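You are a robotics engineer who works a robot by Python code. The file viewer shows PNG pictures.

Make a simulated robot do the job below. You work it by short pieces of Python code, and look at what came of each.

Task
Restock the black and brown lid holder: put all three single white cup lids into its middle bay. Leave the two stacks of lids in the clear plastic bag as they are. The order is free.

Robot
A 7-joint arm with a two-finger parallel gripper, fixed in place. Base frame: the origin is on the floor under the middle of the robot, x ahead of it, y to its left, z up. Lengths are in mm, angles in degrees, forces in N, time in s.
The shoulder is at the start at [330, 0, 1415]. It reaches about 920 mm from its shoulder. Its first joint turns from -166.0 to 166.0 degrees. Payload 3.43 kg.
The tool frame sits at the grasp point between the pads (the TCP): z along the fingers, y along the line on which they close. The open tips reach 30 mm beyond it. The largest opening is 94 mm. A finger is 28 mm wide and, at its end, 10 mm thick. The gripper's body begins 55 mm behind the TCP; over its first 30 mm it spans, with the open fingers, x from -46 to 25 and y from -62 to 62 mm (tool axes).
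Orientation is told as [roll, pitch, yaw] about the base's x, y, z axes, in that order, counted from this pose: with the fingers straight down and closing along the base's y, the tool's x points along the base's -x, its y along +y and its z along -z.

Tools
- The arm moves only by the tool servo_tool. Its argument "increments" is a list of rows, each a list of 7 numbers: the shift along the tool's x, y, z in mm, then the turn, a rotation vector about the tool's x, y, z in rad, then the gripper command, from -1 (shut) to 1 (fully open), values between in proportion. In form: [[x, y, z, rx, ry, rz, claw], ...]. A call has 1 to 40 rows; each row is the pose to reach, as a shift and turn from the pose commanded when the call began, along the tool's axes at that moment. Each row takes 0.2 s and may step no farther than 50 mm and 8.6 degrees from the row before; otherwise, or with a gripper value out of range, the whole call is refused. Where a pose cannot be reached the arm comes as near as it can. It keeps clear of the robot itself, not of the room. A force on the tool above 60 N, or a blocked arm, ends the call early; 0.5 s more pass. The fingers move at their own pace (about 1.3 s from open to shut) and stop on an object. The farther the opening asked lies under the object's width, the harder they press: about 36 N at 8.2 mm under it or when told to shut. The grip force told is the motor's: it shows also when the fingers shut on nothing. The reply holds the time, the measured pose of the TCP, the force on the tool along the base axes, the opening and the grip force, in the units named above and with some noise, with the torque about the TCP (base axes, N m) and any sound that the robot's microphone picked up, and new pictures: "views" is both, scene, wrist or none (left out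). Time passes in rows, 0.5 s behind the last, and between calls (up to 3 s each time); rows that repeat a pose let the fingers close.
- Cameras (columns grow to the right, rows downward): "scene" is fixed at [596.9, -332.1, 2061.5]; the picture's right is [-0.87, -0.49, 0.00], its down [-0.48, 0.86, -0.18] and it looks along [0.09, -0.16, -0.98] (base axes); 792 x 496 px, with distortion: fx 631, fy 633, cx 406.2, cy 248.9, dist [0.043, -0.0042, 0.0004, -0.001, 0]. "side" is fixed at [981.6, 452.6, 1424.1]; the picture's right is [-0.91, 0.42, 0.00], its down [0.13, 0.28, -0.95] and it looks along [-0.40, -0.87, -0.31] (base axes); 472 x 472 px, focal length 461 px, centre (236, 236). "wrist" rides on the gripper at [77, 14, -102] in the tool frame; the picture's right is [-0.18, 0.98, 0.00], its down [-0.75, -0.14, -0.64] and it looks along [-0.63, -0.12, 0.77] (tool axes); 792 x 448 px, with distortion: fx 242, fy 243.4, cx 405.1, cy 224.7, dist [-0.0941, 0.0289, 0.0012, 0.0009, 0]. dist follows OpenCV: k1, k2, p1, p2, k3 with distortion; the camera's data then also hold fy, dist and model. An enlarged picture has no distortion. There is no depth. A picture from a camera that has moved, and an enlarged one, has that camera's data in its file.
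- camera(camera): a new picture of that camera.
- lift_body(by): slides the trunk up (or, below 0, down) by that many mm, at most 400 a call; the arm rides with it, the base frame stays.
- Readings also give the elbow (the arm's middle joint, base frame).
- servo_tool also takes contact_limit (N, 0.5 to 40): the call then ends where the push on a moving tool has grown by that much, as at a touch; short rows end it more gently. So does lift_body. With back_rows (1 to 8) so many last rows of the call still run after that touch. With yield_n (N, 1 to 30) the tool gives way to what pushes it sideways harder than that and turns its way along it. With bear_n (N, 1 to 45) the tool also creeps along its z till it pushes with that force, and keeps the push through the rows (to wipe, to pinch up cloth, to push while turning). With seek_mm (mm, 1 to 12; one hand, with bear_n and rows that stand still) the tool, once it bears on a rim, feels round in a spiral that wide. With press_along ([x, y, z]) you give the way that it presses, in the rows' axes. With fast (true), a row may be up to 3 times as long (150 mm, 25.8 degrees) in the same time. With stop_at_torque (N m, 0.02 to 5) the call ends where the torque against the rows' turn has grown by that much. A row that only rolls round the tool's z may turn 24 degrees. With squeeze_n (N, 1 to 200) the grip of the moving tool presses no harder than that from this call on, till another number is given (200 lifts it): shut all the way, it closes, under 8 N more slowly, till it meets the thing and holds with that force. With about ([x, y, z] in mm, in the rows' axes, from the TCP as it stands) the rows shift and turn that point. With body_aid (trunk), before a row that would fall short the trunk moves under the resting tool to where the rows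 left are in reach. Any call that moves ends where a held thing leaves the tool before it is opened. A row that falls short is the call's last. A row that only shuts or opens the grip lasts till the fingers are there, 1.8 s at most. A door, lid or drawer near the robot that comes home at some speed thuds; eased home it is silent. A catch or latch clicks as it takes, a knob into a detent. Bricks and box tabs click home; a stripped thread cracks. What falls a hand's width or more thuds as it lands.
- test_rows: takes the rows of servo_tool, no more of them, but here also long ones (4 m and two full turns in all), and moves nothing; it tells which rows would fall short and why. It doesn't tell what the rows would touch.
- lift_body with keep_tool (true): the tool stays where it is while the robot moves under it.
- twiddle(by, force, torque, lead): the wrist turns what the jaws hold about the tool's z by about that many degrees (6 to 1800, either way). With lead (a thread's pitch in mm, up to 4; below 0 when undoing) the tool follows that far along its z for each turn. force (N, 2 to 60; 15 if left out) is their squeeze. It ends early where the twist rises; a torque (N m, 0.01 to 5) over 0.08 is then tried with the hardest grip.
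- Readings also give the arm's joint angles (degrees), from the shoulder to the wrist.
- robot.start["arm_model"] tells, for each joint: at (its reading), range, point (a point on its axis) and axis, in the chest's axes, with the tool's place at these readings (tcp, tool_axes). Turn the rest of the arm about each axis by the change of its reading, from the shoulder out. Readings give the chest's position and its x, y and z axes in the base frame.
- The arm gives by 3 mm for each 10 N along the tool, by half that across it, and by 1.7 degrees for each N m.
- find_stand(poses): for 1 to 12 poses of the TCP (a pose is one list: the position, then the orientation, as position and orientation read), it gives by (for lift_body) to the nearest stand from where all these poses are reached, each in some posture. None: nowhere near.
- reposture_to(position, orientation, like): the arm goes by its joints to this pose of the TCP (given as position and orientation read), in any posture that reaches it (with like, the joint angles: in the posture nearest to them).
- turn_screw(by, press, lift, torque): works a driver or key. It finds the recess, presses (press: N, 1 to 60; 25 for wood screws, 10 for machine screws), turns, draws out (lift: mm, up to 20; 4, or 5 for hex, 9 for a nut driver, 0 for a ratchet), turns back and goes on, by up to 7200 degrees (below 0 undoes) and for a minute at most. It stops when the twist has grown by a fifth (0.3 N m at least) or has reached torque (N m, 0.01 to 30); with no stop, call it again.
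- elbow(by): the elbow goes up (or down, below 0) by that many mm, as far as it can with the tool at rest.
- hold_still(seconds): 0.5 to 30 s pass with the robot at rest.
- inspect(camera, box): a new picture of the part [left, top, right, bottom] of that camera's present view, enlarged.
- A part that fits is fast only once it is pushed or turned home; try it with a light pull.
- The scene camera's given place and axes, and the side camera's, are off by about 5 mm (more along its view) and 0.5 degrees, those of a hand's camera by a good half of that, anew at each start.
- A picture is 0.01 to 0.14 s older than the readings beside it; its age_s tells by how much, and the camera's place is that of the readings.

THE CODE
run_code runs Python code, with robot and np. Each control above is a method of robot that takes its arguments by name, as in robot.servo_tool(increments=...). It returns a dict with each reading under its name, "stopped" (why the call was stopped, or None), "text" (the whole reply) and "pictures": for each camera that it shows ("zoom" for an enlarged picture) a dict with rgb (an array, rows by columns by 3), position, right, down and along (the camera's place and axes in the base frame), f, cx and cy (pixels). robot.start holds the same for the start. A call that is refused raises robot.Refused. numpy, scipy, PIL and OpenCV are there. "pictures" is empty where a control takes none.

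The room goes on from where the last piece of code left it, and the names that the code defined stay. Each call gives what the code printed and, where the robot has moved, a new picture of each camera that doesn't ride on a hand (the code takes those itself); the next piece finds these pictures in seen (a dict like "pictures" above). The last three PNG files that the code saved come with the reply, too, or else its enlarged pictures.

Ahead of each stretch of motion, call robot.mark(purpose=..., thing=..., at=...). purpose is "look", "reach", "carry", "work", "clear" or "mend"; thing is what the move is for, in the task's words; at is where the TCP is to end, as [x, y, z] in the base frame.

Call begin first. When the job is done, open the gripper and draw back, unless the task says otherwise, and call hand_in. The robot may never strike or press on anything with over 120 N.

Request:
begin()

```text
The code runs in /workdir/runs/start0.
clock: 0.0
position: [532.1, -85.5, 1452.7]
orientation: [0.0, 0.0, -0.1]
wrist_force: [0.0, 0.9, 0.5]
wrist_torque: [-0.02, 0.01, 0.01]
width: 94.1
gripper_force: 0.0
joint angles: [-41.7, 105.0, 51.2, 128.8, -127.6, -108.0, -98.5]
elbow: [611.8, 213.1, 1533.7]
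trunk travel left (down, up): [-610.0, 0.0]
chest position: [329.0, 0.2, 1415.0]
chest axes: [[1.0, 0.0002, -0.0002], [-0.0002, 1.0, -0.0001], [0.0002, 0.0001, 1.0]]
at 0 s; pictures: scene, side
```

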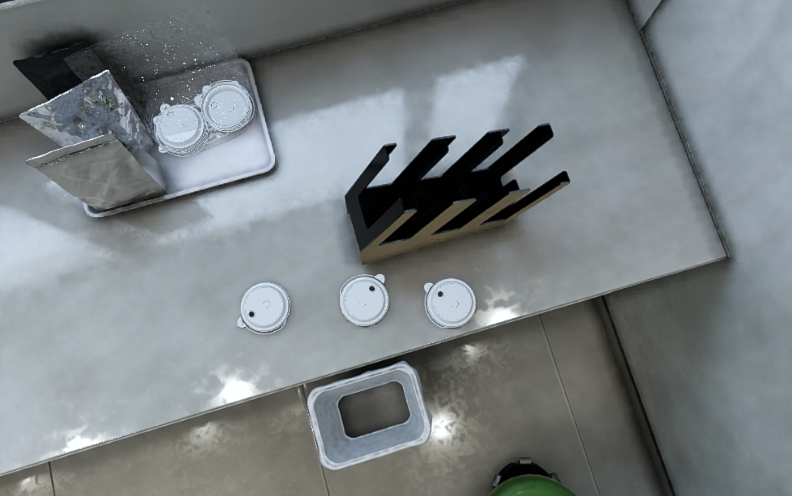

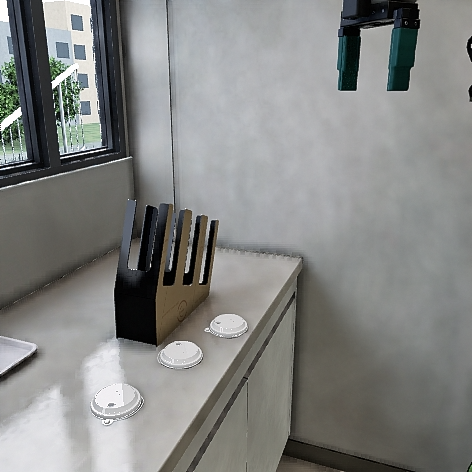

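```python
print(robot.start.keys())
for k,v in robot.start['pictures'].items():
    print(k,{a:b for a,b in v.items() if a!='rgb'})
print(robot.start['arm_model'])
z1=robot.inspect(camera='scene',box=[330,100,590,280])
z2=robot.inspect(camera='side',box=[80,180,280,380])
z3=robot.inspect(camera='scene',box=[220,250,500,350])
for z in (z1,z2,z3):
    print({a:b for a,b in z['pictures']['zoom'].items() if a!='rgb'}, z['pictures']['zoom']['rgb'].shape)
```

```text
dict_keys(['stopped', 'text', 'clock', 'position', 'orientation', 'wrist_force', 'wrist_torque', 'width', 'gripper_force', 'joint angles', 'elbow', 'trunk travel left (down, up)', 'chest position', 'chest axes', 'pictures', 'arm_model'])
scene {'position': array([ 596.9, -332.1, 2061.5]), 'right': array([-0.8723, -0.4891,  0.    ]), 'down': array([-0.4807,  0.8574, -0.184 ]), 'along': array([ 0.09  , -0.1605, -0.9829]), 'f': 631.0, 'cx': 406.2, 'cy': 248.9, 'fy': 633.0, 'dist': array([ 0.043 , -0.0042,  0.0004, -0.001 ,  0.    ]), 'model': 'radial', 'age_s': 0.046}
wrist {'position': array([ 455.6,  -71.8, 1550.9]), 'right': array([ 0.1827,  0.9832, -0.0023]), 'down': array([ 0.7534, -0.1384,  0.6428]), 'along': array([ 0.6317, -0.1191, -0.766 ]), 'f': 242.0, 'cx': 405.1, 'cy': 224.7, 'fy': 243.4, 'dist': array([-0.0941,  0.0289,  0.0012,  0.0009,  0.    ]), 'model': 'radial', 'age_s': 0.032}
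side {'position': array([ 981.6,  452.6, 1424.1]), 'right': array([-0.9098,  0.4151,  0.    ]), 'down': array([ 0.1271,  0.2785, -0.952 ]), 'along': array([-0.3952, -0.8661, -0.3062]), 'f': 461.1, 'cx': 236.0, 'cy': 236.0, 'age_s': 0.036}
{'at': [-41.73, 105.01, 51.24, 128.79, -127.64, -108.0, -98.55], 'range': [[-164.0, 164.0], [-66.0, 124.0], [-147.0, 147.0], [2.0, 147.0], [-164.0, 164.0], [-115.0, 115.0], [-172.0, 172.0]], 'point': [[-0.3, -0.1, 100.3], [-0.2, -0.1, 0.3], [80.0, 71.5, 29.1], [282.1, 212.6, 119.1], [297.6, 116.1, 173.5], [202.1, -84.7, 242.6], [202.1, -84.7, 172.6]], 'axis': [[0.0002, 0.0001, -1.0], [0.6656, -0.7463, 0.0001], [0.7207, 0.6429, 0.2592], [0.5676, -0.3327, -0.753], [-0.1414, -0.9405, 0.309], [-0.9889, 0.1486, -0.0001], [0.0001, 0.0, -1.0]], 'slides': [False, False, False, False, False, False, False], 'tcp': [202.1, -84.7, 37.6], 'tool_axes': [[-1.0, 0.0, -0.0001], [0.0, 1.0, 0.0], [0.0001, 0.0, -1.0]]}
{'position': array([ 596.9, -332.1, 2061.5]), 'right': array([-0.8723, -0.4891,  0.    ]), 'down': array([-0.4807,  0.8574, -0.184 ]), 'along': array([ 0.09  , -0.1605, -0.9829]), 'f': 1754.9, 'cx': 246.8, 'cy': 411.9, 'age_s': 0.046} (498, 792, 3)
{'position': array([ 981.6,  452.6, 1424.1]), 'right': array([-0.9098,  0.4151,  0.    ]), 'down': array([ 0.1271,  0.2785, -0.952 ]), 'along': array([-0.3952, -0.8661, -0.3062]), 'f': 1088.3, 'cx': 368.2, 'cy': 132.2, 'age_s': 0.036} (472, 472, 3)
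{'position': array([ 596.9, -332.1, 2061.5]), 'right': array([-0.8723, -0.4891,  0.    ]), 'down': array([-0.4807,  0.8574, -0.184 ]), 'along': array([ 0.09  , -0.1605, -0.9829]), 'f': 1790.5, 'cx': 525.9, 'cy': 104.7, 'age_s': 0.046} (498, 792, 3)
at 0 s; pictures: 002_zoom.png, 003_zoom.png, 004_zoom.png
```

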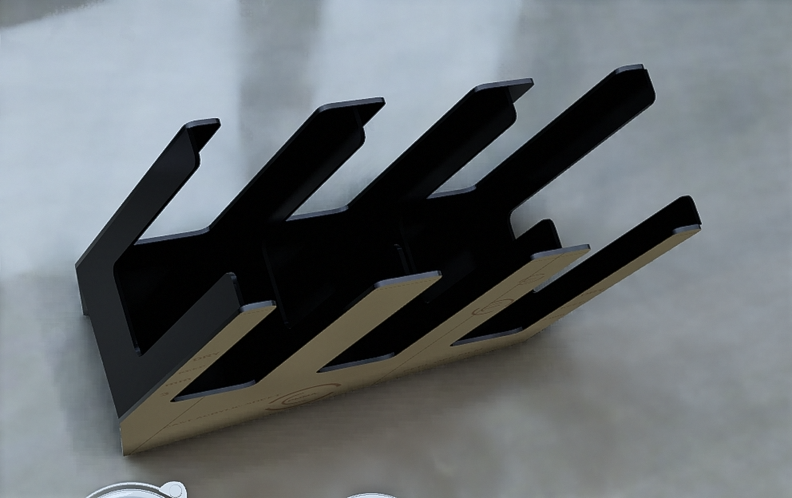

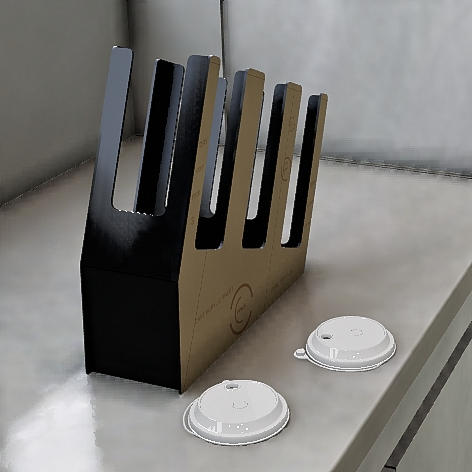

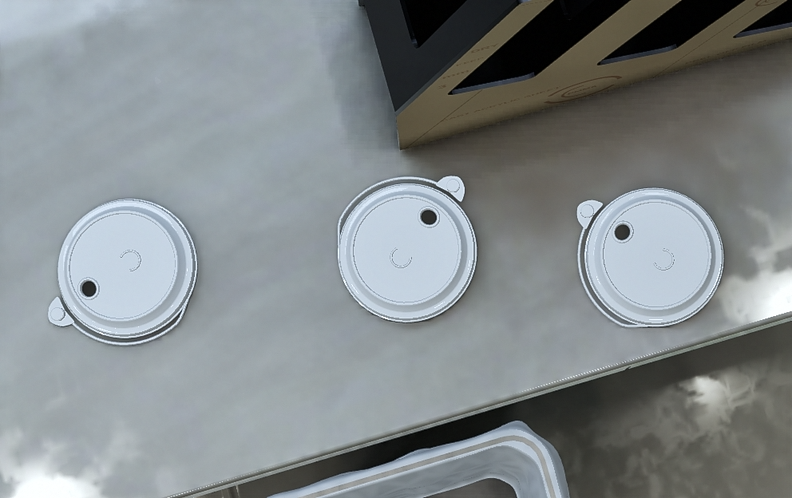

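```python
from PIL import Image
import cv2
def save(p,name,gamma=1.0,scale=1):
    a=p['rgb'] if isinstance(p,dict) else p
    a=(255*(a/255.0)**gamma).clip(0,255).astype(np.uint8)
    if scale!=1: a=cv2.resize(a,None,fx=scale,fy=scale,interpolation=cv2.INTER_CUBIC)
    Image.fromarray(a).save(name)
S=z1['pictures']['zoom']; D=z2['pictures']['zoom']; L=z3['pictures']['zoom']
save(S,'a.png',0.4,2)
save(D,'b.png',0.5,3)
save(robot.start['pictures']['wrist'],'c.png')
```

```text
at 0 s; pictures: a.png, b.png, c.png
```

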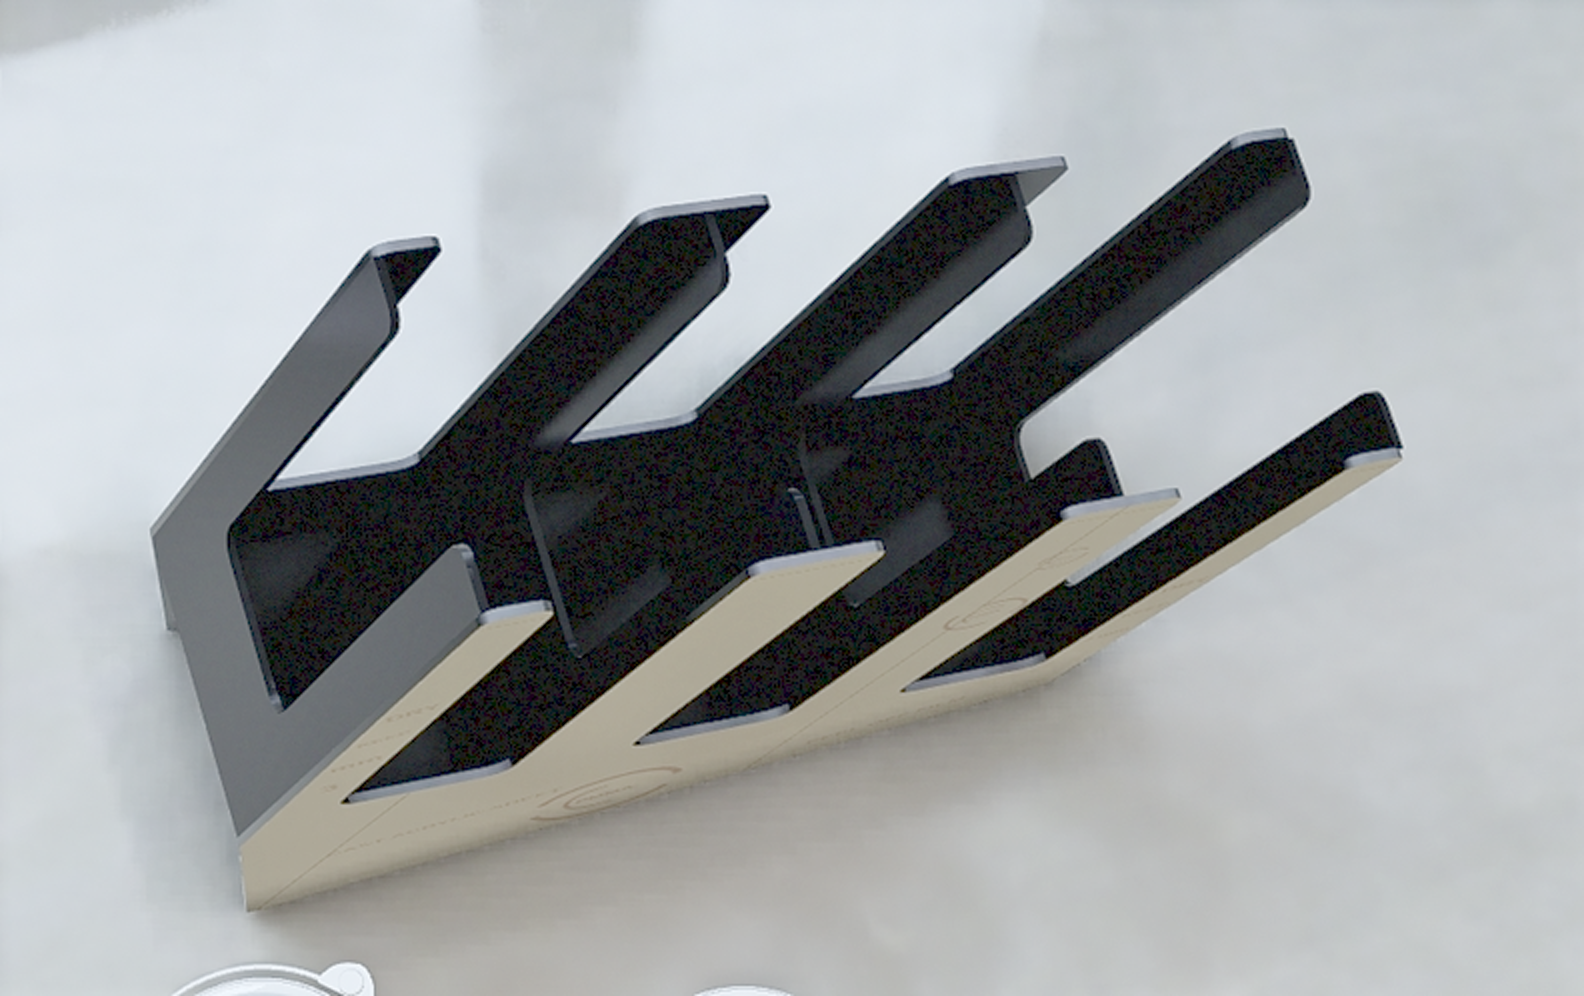

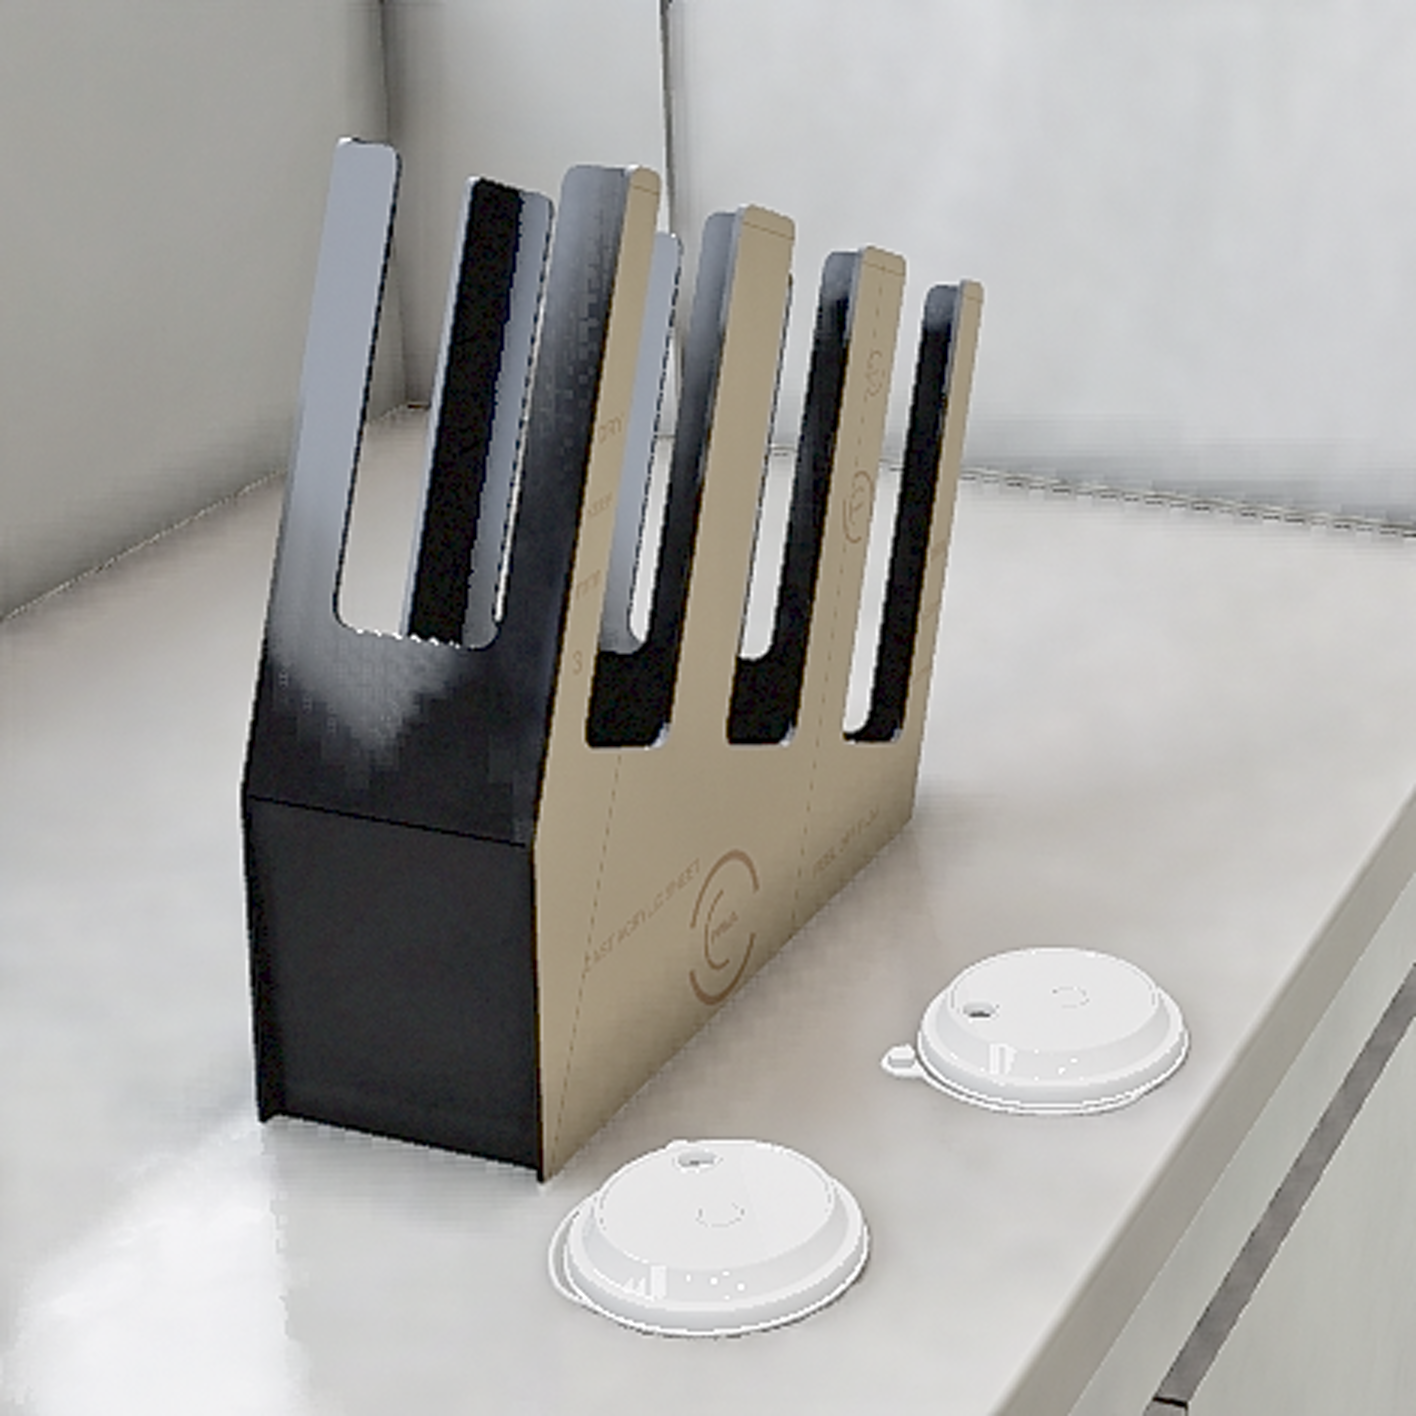

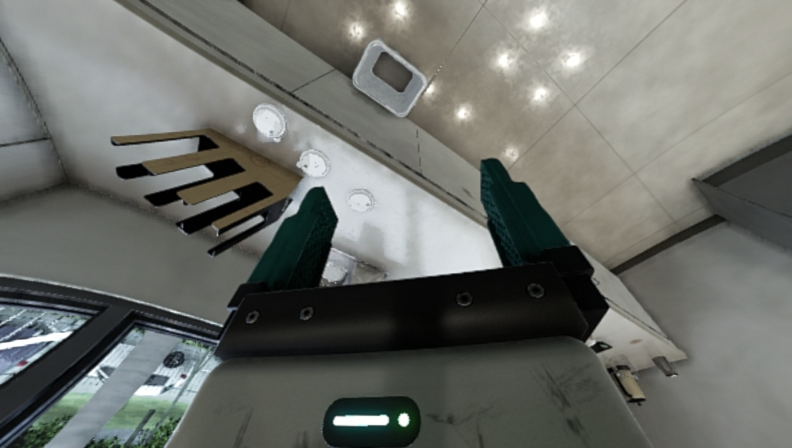

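```python
def ray(p,u,v,s=1):
    if s!=1: u=(u+0.5)/s-0.5; v=(v+0.5)/s-0.5
    if 'dist' in p:
        K=np.array([[p['f'],0,p['cx']],[0,p['fy'],p['cy']],[0,0,1]])
        x,y=cv2.undistortPointsIter(np.array([[[u,v]]],float),K,np.array(p['dist']),None,None,(3,100,1e-9))[0,0]
    else:
        x=(u-p['cx'])/p['f']; y=(v-p['cy'])/p['f']
    d=p['right']*x+p['down']*y+p['along']
    return np.array(p['position'],float),d/np.linalg.norm(d)
def tri(*rs):
    A=np.zeros((3,3));b=np.zeros(3)
    for o,d in rs:
        M=np.eye(3)-np.outer(d,d);A+=M;b+=M@o
    X=np.linalg.solve(A,b)
    return X,[float(np.linalg.norm(np.cross(X-o,d))) for o,d in rs]
def onz(r,z):
    o,d=r; return o+d*(z-o[2])/d[2]
def proj(p,X,s=1):
    X=np.atleast_2d(X)-p['position']
    c=np.stack([X@p['right'],X@p['down'],X@p['along']],1)
    if 'dist' in p:
        K=np.array([[p['f'],0,p['cx']],[0,p['fy'],p['cy']],[0,0,1]])
        uv=cv2.projectPoints(c,np.zeros(3),np.zeros(3),K,np.array(p['dist']))[0][:,0]
    else:
        uv=c[:,:2]/c[:,2:]*p['f']+[p['cx'],p['cy']]
    return (uv+0.5)*s-0.5
np.set_printoptions(precision=1,suppress=True)
pts={'fb':((248,911),(543,1182)),'fk':((240,842),(533,848)),'bk':((151,530),(243,795)),'bb':((166,628),(260,1121)),
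'F0a':((482,620),(632,168)),'F0b':((551,606),(659,172)),'F1a':((752,572),(746,207)),'F1b':((883,546),(794,217)),
'F2a':((1064,516),(866,248)),'F2b':((1179,493),(905,258)),'F3a':((1345,464),(966,281)),'F3b':((1401,453),(983,286)),
'B0a':((372,250),(340,141)),'B1a':((638,217),(472,179)),
's0a':((343,803),(588,746)),'s0b':((510,768),(668,744)),'s1a':((636,744),(727,743)),'s1b':((790,712),(795,742)),'s2a':((902,691),(843,742)),'s2b':((1045,660),(901,740))}
P={}
for k,(a,b) in pts.items():
    X,e=tri(ray(S,*a,2),ray(D,*b,3));P[k]=X;print(k,X,np.array(e))
for k,(a,b) in {'hole2':((428.5,217),(696,1159)),'hole3':((622,232),(979,1010)),'c2':((401,258),(720,1213)),'c3':((664,259),(1070,995))}.items():
    X,e=tri(ray(L,*a),ray(D,*b,3));P[k]=X;print(k,X,np.array(e))
W0=robot.inspect(camera='wrist',box=[100,80,400,270])['pictures']['zoom']
print({a:b for a,b in W0.items() if a!='rgb'})
save(W0,'a.png',0.7,2)
D2=robot.inspect(camera='side',box=[150,295,255,380])['pictures']['zoom'];save(D2,'b.png',1.8,2)
D3=robot.inspect(camera='side',box=[78,360,158,440])['pictures']['zoom'];save(D3,'c.png',1.8,2)
```

```text
fb [ 764.9 -459.1  864.3] [0.9 0.9]
fk [ 761.2 -464.4  979.1] [1.6 1.6]
bk [ 836.4 -537.9  980.7] [1.4 1.4]
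bb [ 840.3 -532.   866. ] [0.6 0.6]
F0a [ 704.3 -520.7 1178.6] [2.6 2.6]
F0b [ 691.3 -534.1 1172.9] [2.4 2.4]
F1a [ 650.7 -574.  1147.7] [3.4 3.4]
F1b [ 624.  -601.4 1134.7] [3.2 3.2]
F2a [ 583.9 -641.  1109.2] [4. 4.]
F2b [ 558.4 -667.4 1095.8] [3.9 3.9]
F3a [ 518.6 -706.9 1071.9] [4.7 4.7]
F3b [ 505.3 -720.9 1064.7] [4.5 4.5]
B0a [ 779.5 -594.4 1178.8] [1.8 1.8]
B1a [ 725.9 -646.7 1148.9] [3. 3.]
s0a [ 736.1 -487.9  999.6] [2. 2.]
s0b [ 698.6 -526.5  977.9] [2.1 2.1]
s1a [ 668.8 -556.1  960.8] [2.1 2.1]
s1b [ 631.3 -594.5  938.9] [2.4 2.4]
s2a [ 602.7 -622.9  922.2] [2.4 2.4]
s2b [ 565.2 -661.5  900.6] [2.8 2.8]
hole2 [ 723.5 -426.9  879.9] [1. 1.]
hole3 [ 605.8 -480.6  879.6] [1.9 1.9]
c2 [ 726.  -394.5  879.4] [0.8 0.8]
c3 [ 572.8 -478.4  879.1] [2.2 2.2]
{'position': array([ 455.6,  -71.8, 1550.9]), 'right': array([ 0.2,  1. , -0. ]), 'down': array([ 0.8, -0.1,  0.6]), 'along': array([ 0.6, -0.1, -0.8]), 'f': 531.8, 'cx': 765.2, 'cy': 341.2, 'age_s': 0.032}
at 0 s; pictures: a.png, b.png, c.png
```

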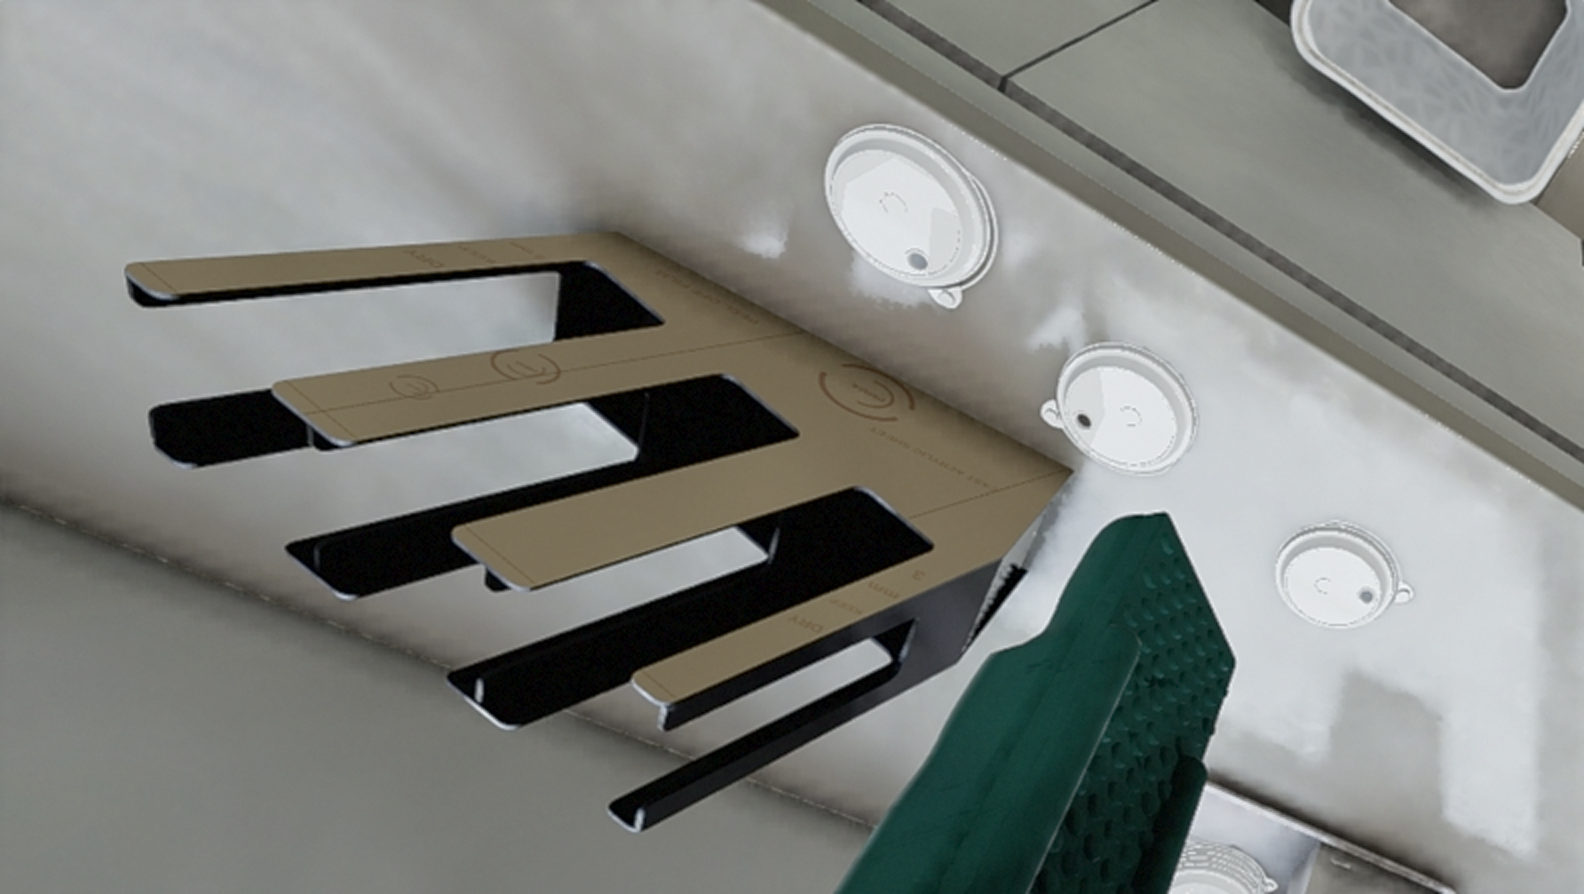

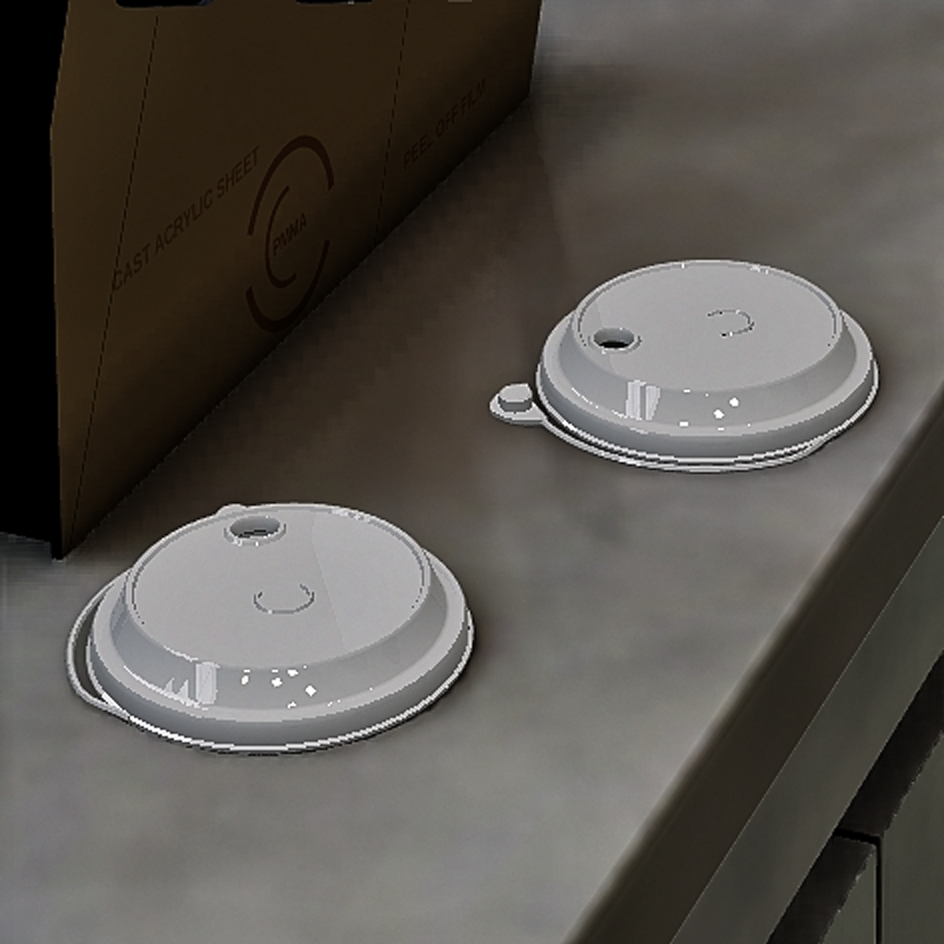

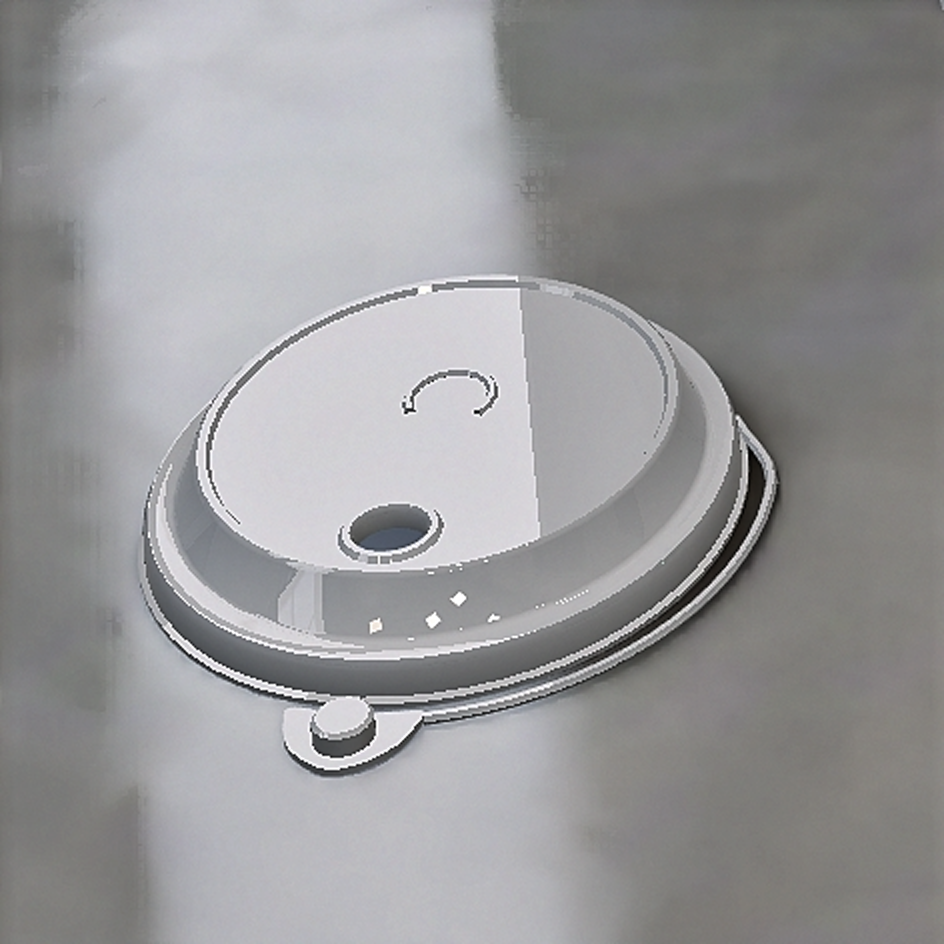

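```python
G=robot.inspect(camera='side',box=[325,0,435,110])['pictures']['zoom'];save(G,'a.png',0.6,2)
LZ=[robot.inspect(camera='scene',box=[u-66,v-41,u+66,v+41])['pictures']['zoom'] for u,v in ((265,308),(364,300),(450,303))]
im=np.concatenate([z['rgb'][40:460,186:606] for z in LZ],1)
save(im,'b.png',1.5,1.5)
save(robot.start['pictures']['wrist'],'c.png',0.6,2)
for z in LZ: print(z['f'],z['cx'],z['cy'],z['rgb'].shape)
```

```text
3814.9 1245.5 -106.2 (498, 792, 3)
3791.5 648.7 -56.7 (498, 792, 3)
3789.2 133.3 -74.3 (498, 792, 3)
at 0 s; pictures: a.png, b.png, c.png
```

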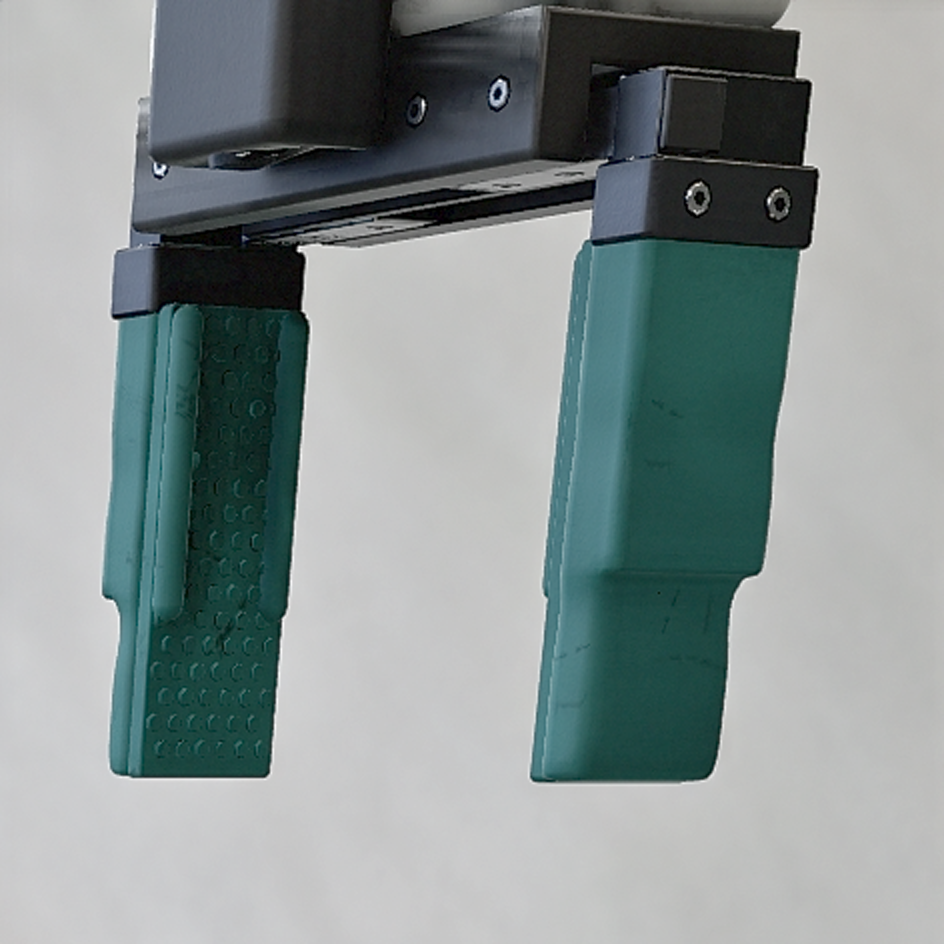

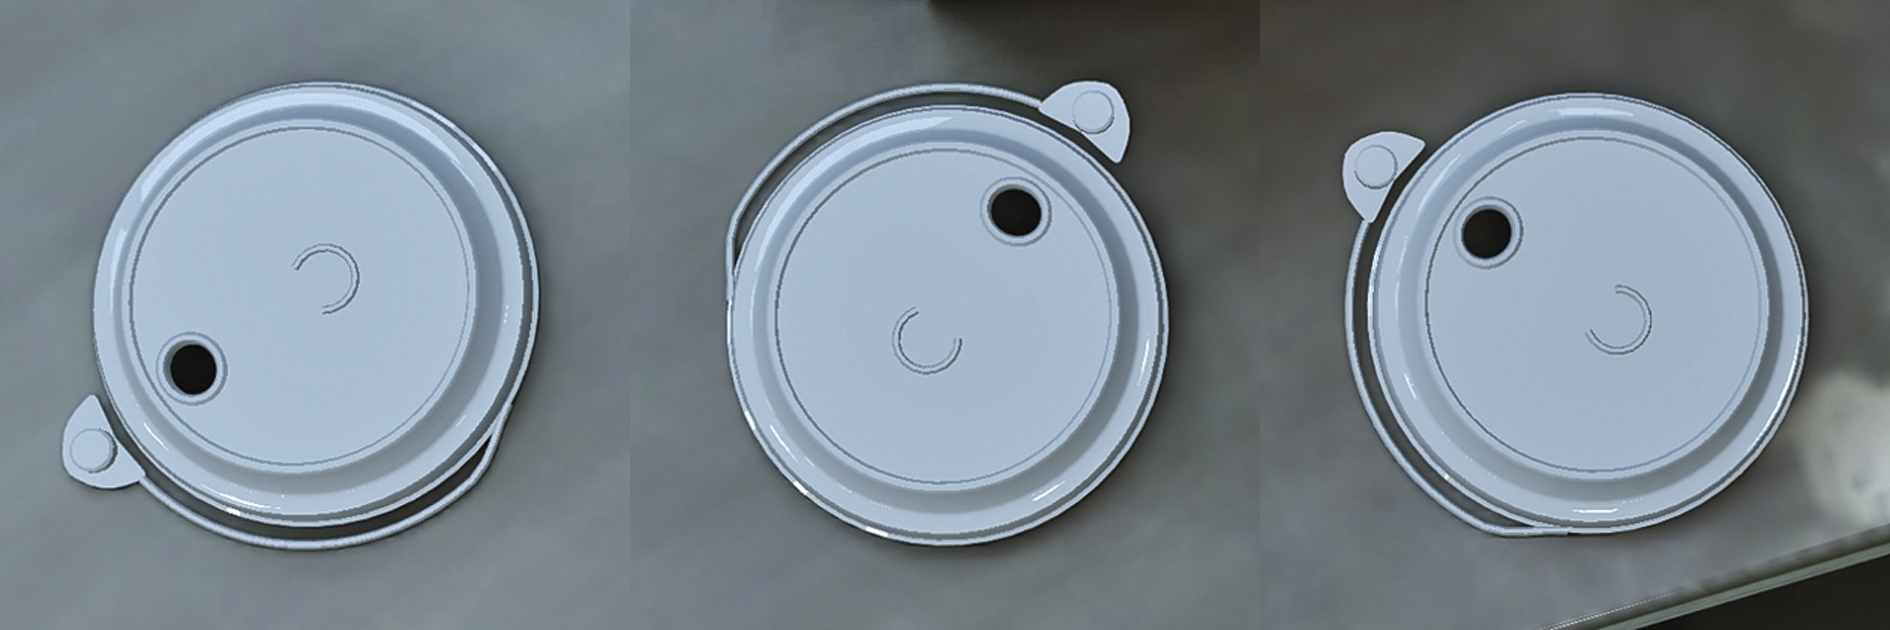

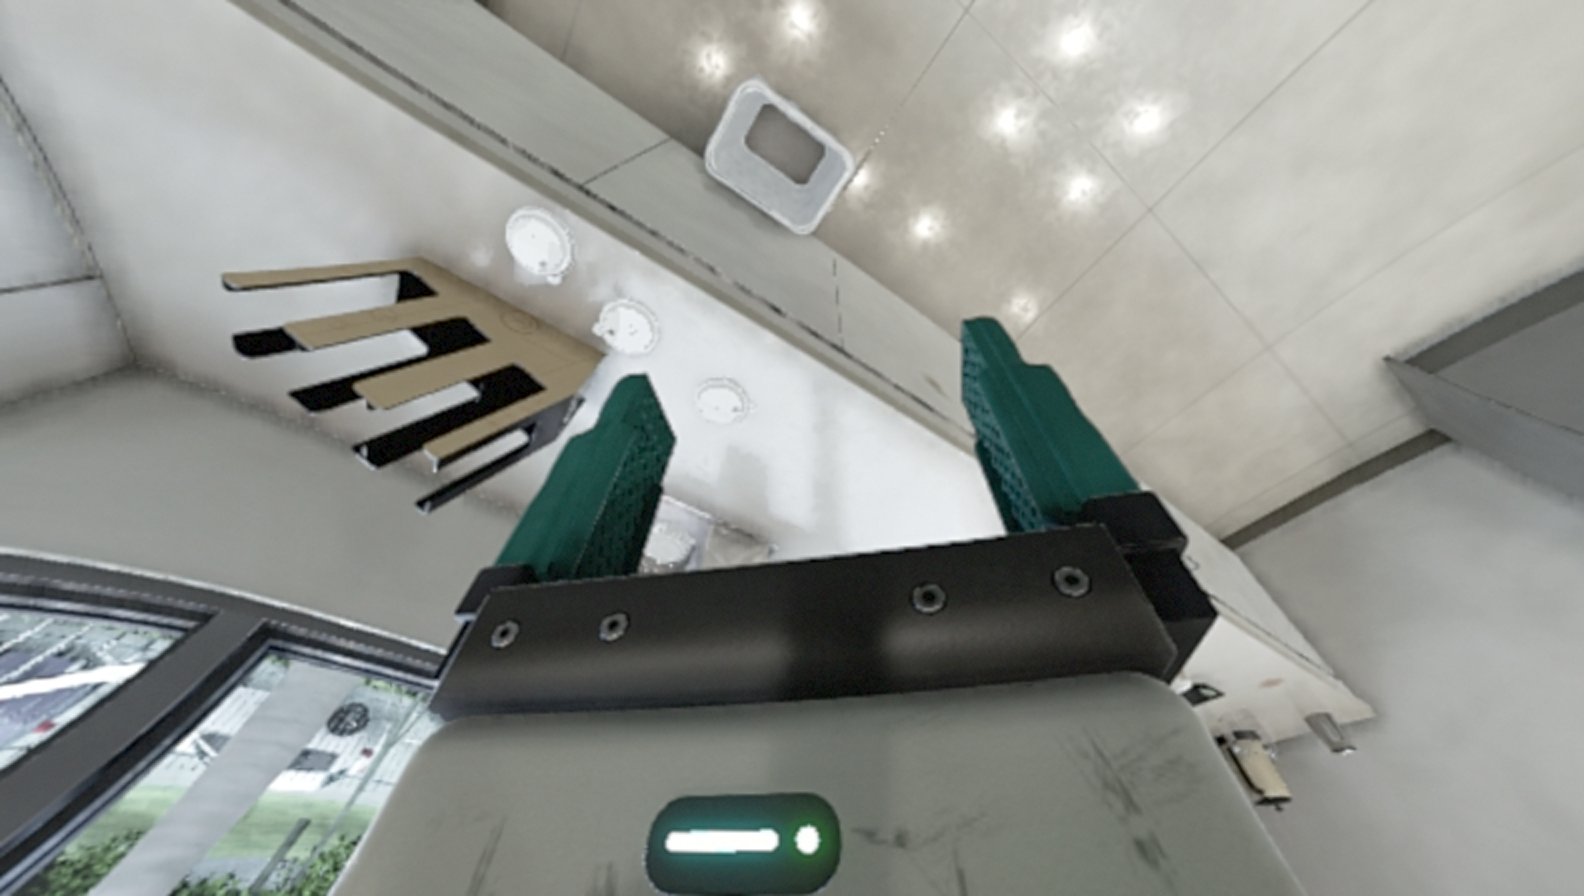

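```python
def avg(cam,box,n=8):
    ps=[robot.inspect(camera=cam,box=box)['pictures']['zoom'] for _ in range(n)]
    p=dict(ps[0]); p['rgb']=np.mean([q['rgb'].astype(float) for q in ps],0); 
    return p
import time
t=time.time()
SA=avg('scene',[370,120,520,240],10)
print(time.time()-t, SA['rgb'].shape)
a=cv2.GaussianBlur(SA['rgb'],(0,0),1.0)
save(np.clip(a*8,0,255),'a.png',0.7,2)
ST=robot.inspect(camera='scene',box=[135,70,275,160])['pictures']['zoom'];save(ST,'b.png',1,1)
DA=avg('side',[105,190,225,300],3);save(DA,'c.png',0.6,3)
```

```text
3.731400728225708 (498, 792, 3)
at 0 s; pictures: a.png, b.png, c.png
```

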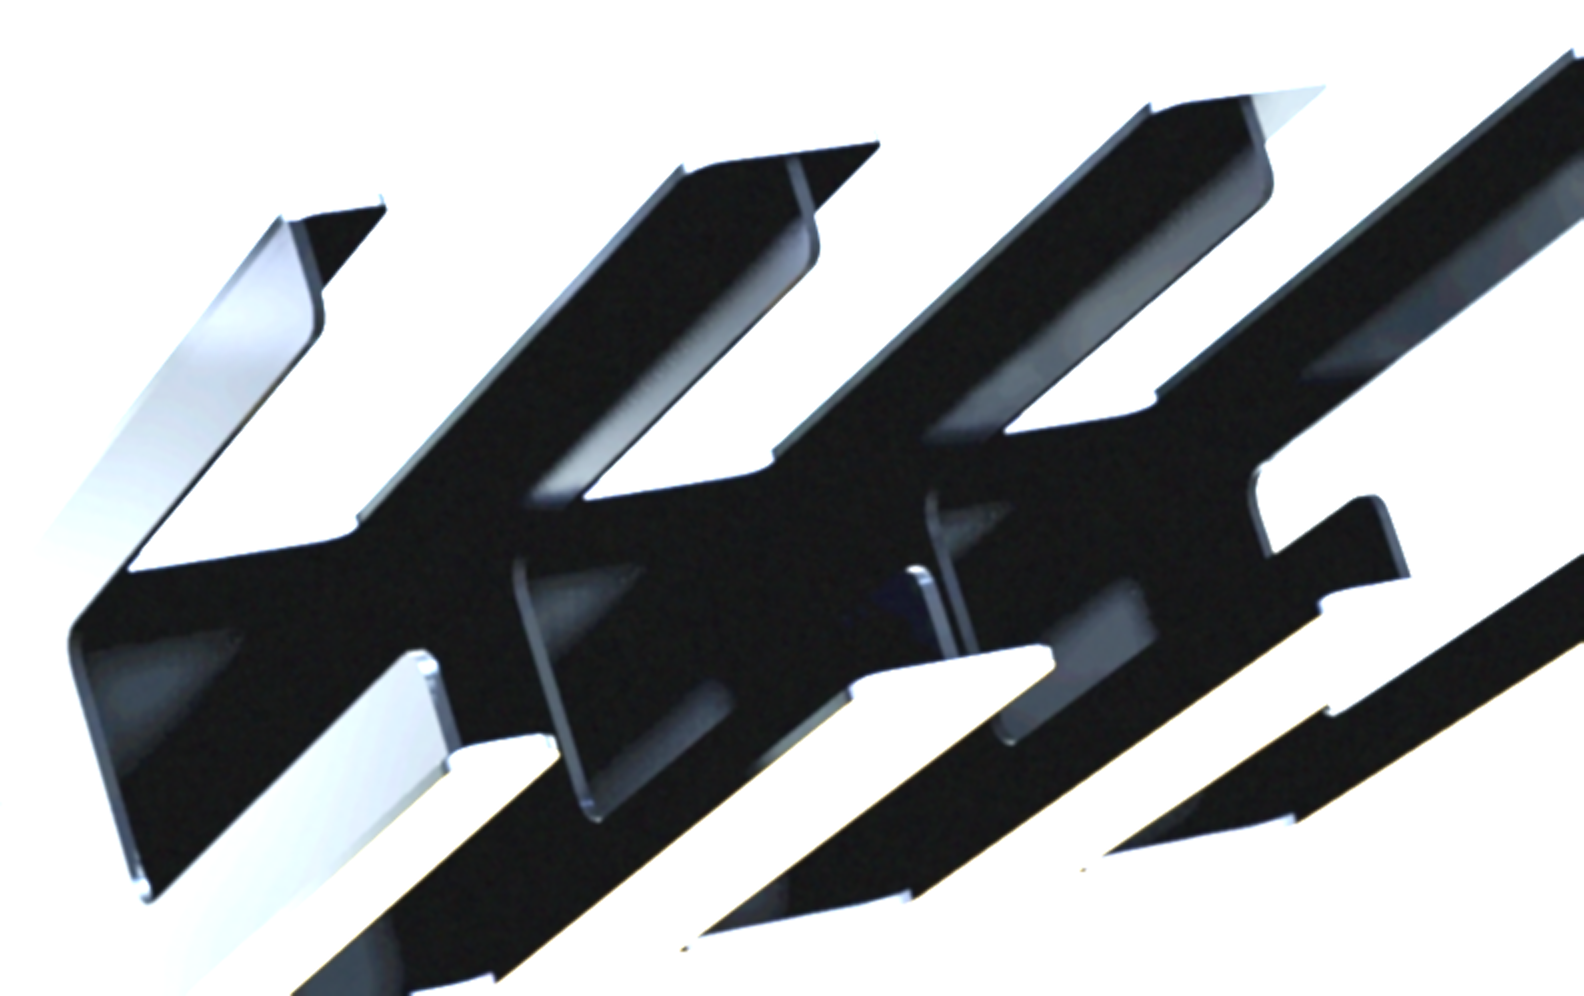

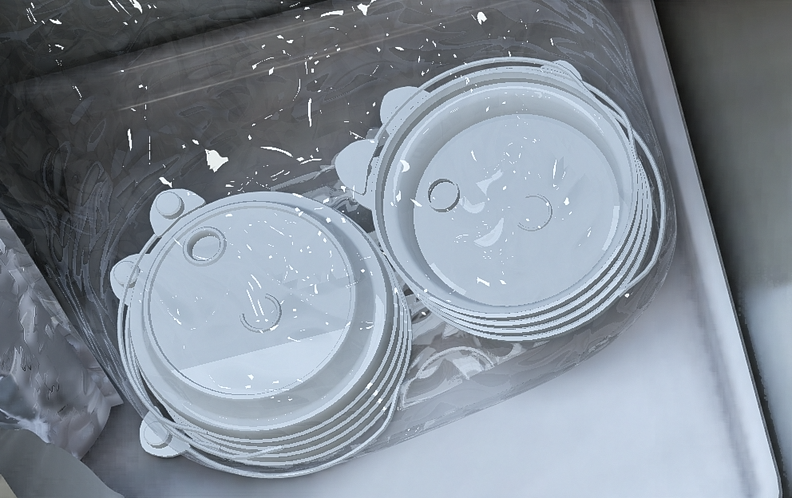

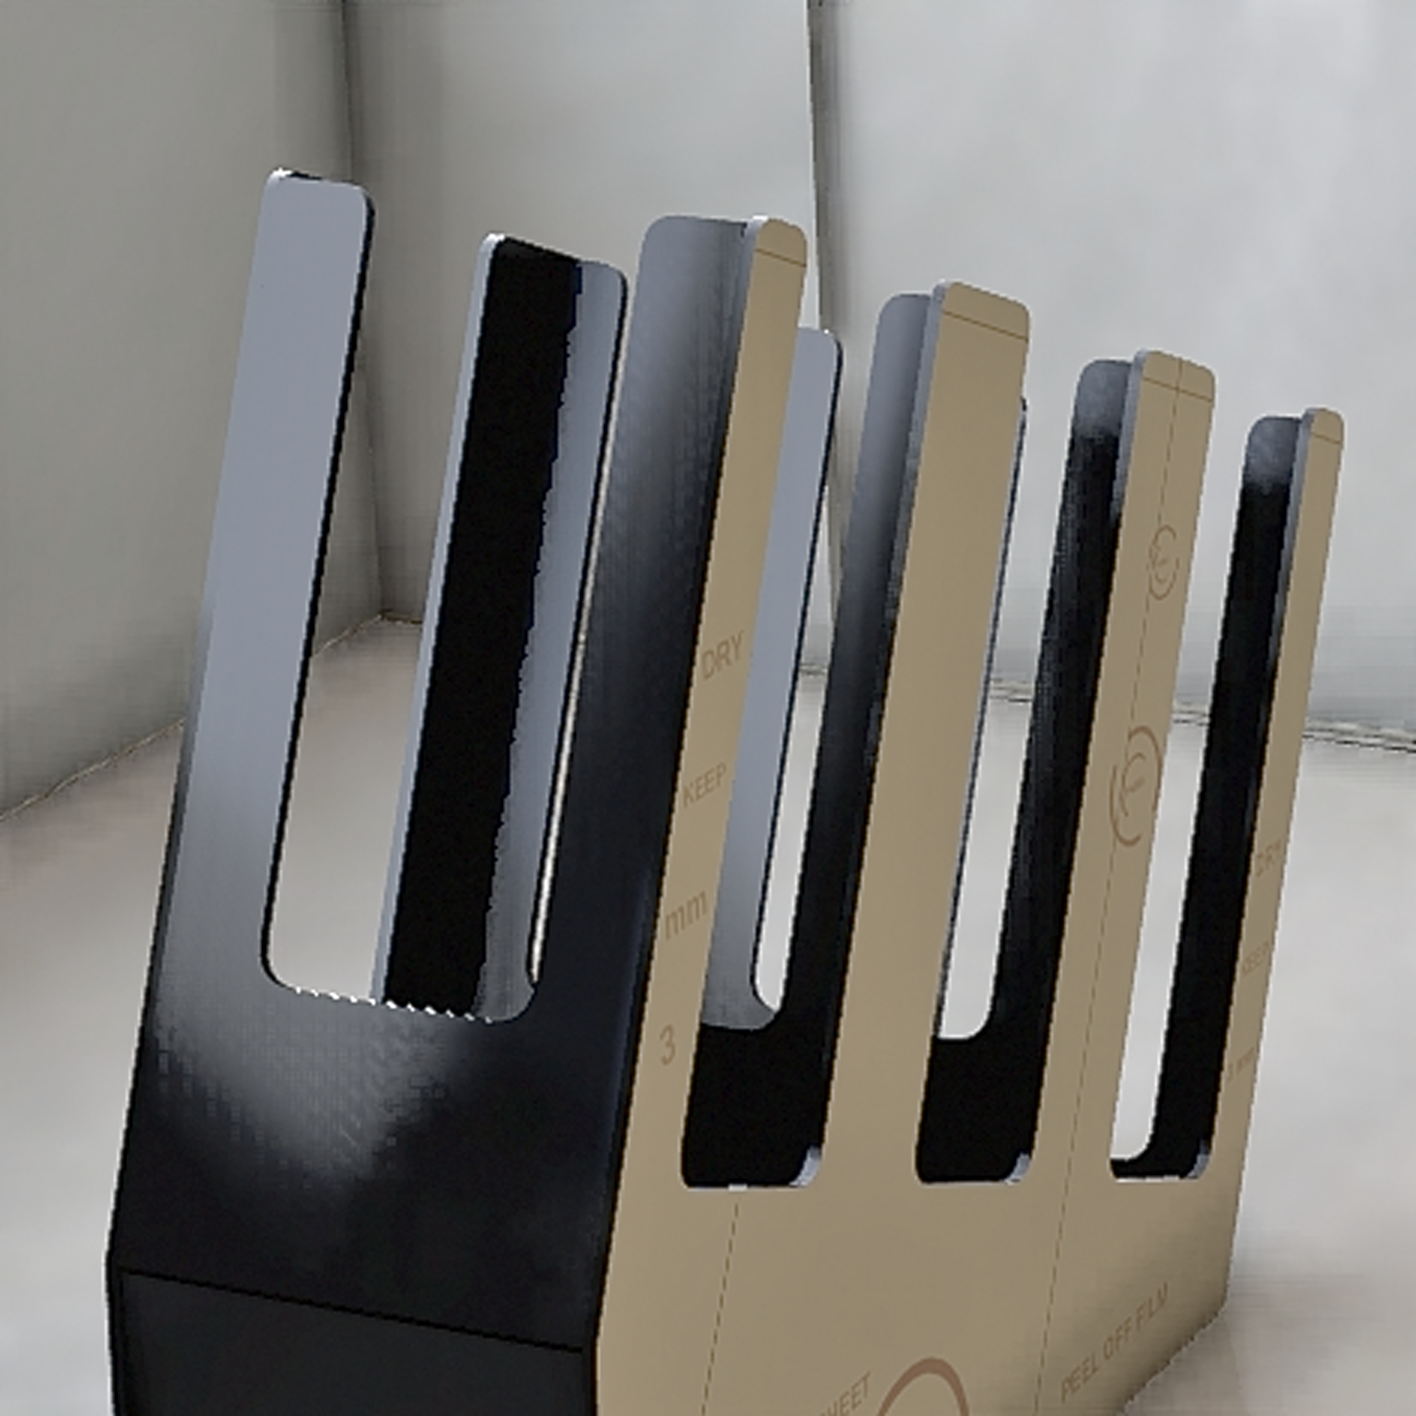

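```python
from scipy.spatial.transform import Rotation as Rot
R0=np.diag([-1.,1,-1])
def rpy2R(o): return Rot.from_euler('xyz',o,degrees=True).as_matrix()@R0
def R2rpy(R): return Rot.from_matrix(R@R0.T).as_euler('xyz',degrees=True)
def rv(ax,deg): return Rot.from_rotvec(np.array(ax,float)/np.linalg.norm(ax)*np.radians(deg)).as_matrix()
def hframe(psi,tau):
    u=np.array([np.cos(np.radians(psi)),np.sin(np.radians(psi)),0]);z=np.array([0,0,1.]);t=np.radians(tau)
    e1=u*np.cos(t)-z*np.sin(t);e3=u*np.sin(t)+z*np.cos(t);e2=np.cross(e3,e1)
    return np.stack([e1,e2,e3],1)
H=hframe(-134.8,22);O=np.array([641.8,-658.3,1122]);print(np.round(H,3).tolist())
for k in P: print(k,(P[k]-O)@H)
for depth in (-10,60,110,180):
    for phi in (0,6,9,12,15,18,21,25):
        R=rv(H[:,0],phi)@np.stack([-H[:,0],H[:,1],-H[:,2]],1)
        tip=O-depth*H[:,2];tcp=tip-30*R[:,2];wr=tcp-205*R[:,2]
        r=robot.find_stand(poses=[list(map(float,tcp))+list(map(float,R2rpy(R)))])
        print(depth,phi,round(np.hypot(wr[0]-329,wr[1])),r['text'][:200].replace('\n',' | '))
```

```text
[[-0.653, 0.71, -0.264], [-0.658, -0.705, -0.266], [-0.375, 0.0, 0.927]]
fb [-114.9  -53.  -324.3]
fk [-152.   -51.9 -215.5]
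bk [-153.4   53.2 -214.3]
bb [-116.9   51.8 -323.3]
F0a [-152.5  -52.6   -0.6]
F0b [-133.2  -52.4    1.1]
F1a [-70.9 -53.1  -0.9]
F1b [-30.6 -52.7   1.4]
F2a [ 31.2 -53.3  -1.2]
F2b [ 70.2 -52.7   0.1]
F3a [131.3 -53.2  -1. ]
F3b [151.8 -52.7  -0.5]
B0a [-153.3   52.7   -0.6]
B1a [-72.7  51.5  -0.4]
s0a [-127.9  -53.2 -183.7]
s0b [ -69.9  -52.5 -183.7]
s1a [ -24.5  -52.8 -183.8]
s1b [  33.5  -52.4 -184. ]
s2a [  77.1  -52.7 -184.4]
s2b [ 135.   -52.1 -184.2]
hole2 [-114.9 -105.1 -307.5]
hole3 [  -2.6 -150.8 -262.5]
c2 [-137.7 -126.2 -317.2]
c3 [  17.7 -175.8 -254.8]
-10 0 765 by: None
-10 6 743 by: None
-10 9 732 by: None
-10 12 720 by: None
-10 15 709 by: None
-10 18 698 by: None
-10 21 687 by: None
-10 25 673 by: 0.0
60 0 754 by: None
60 6 731 by: None
60 9 720 by: None
60 12 709 by: None
60 15 697 by: None
60 18 686 by: None
60 21 675 by: -100.0
60 25 661 by: -100.0
110 0 746 by: None
110 6 723 by: None
110 9 712 by: None
110 12 701 by: None
110 15 689 by: None
110 18 678 by: -200.0
110 21 667 by: -200.0
110 25 652 by: -200.0
180 0 736 by: None
180 6 713 by: None
180 9 702 by: None
180 12 690 by: None
180 15 679 by: -200.0
180 18 667 by: -200.0
180 21 656 by: -200.0
180 25 641 by: -200.0
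at 0 s; pictures: scene, side
```

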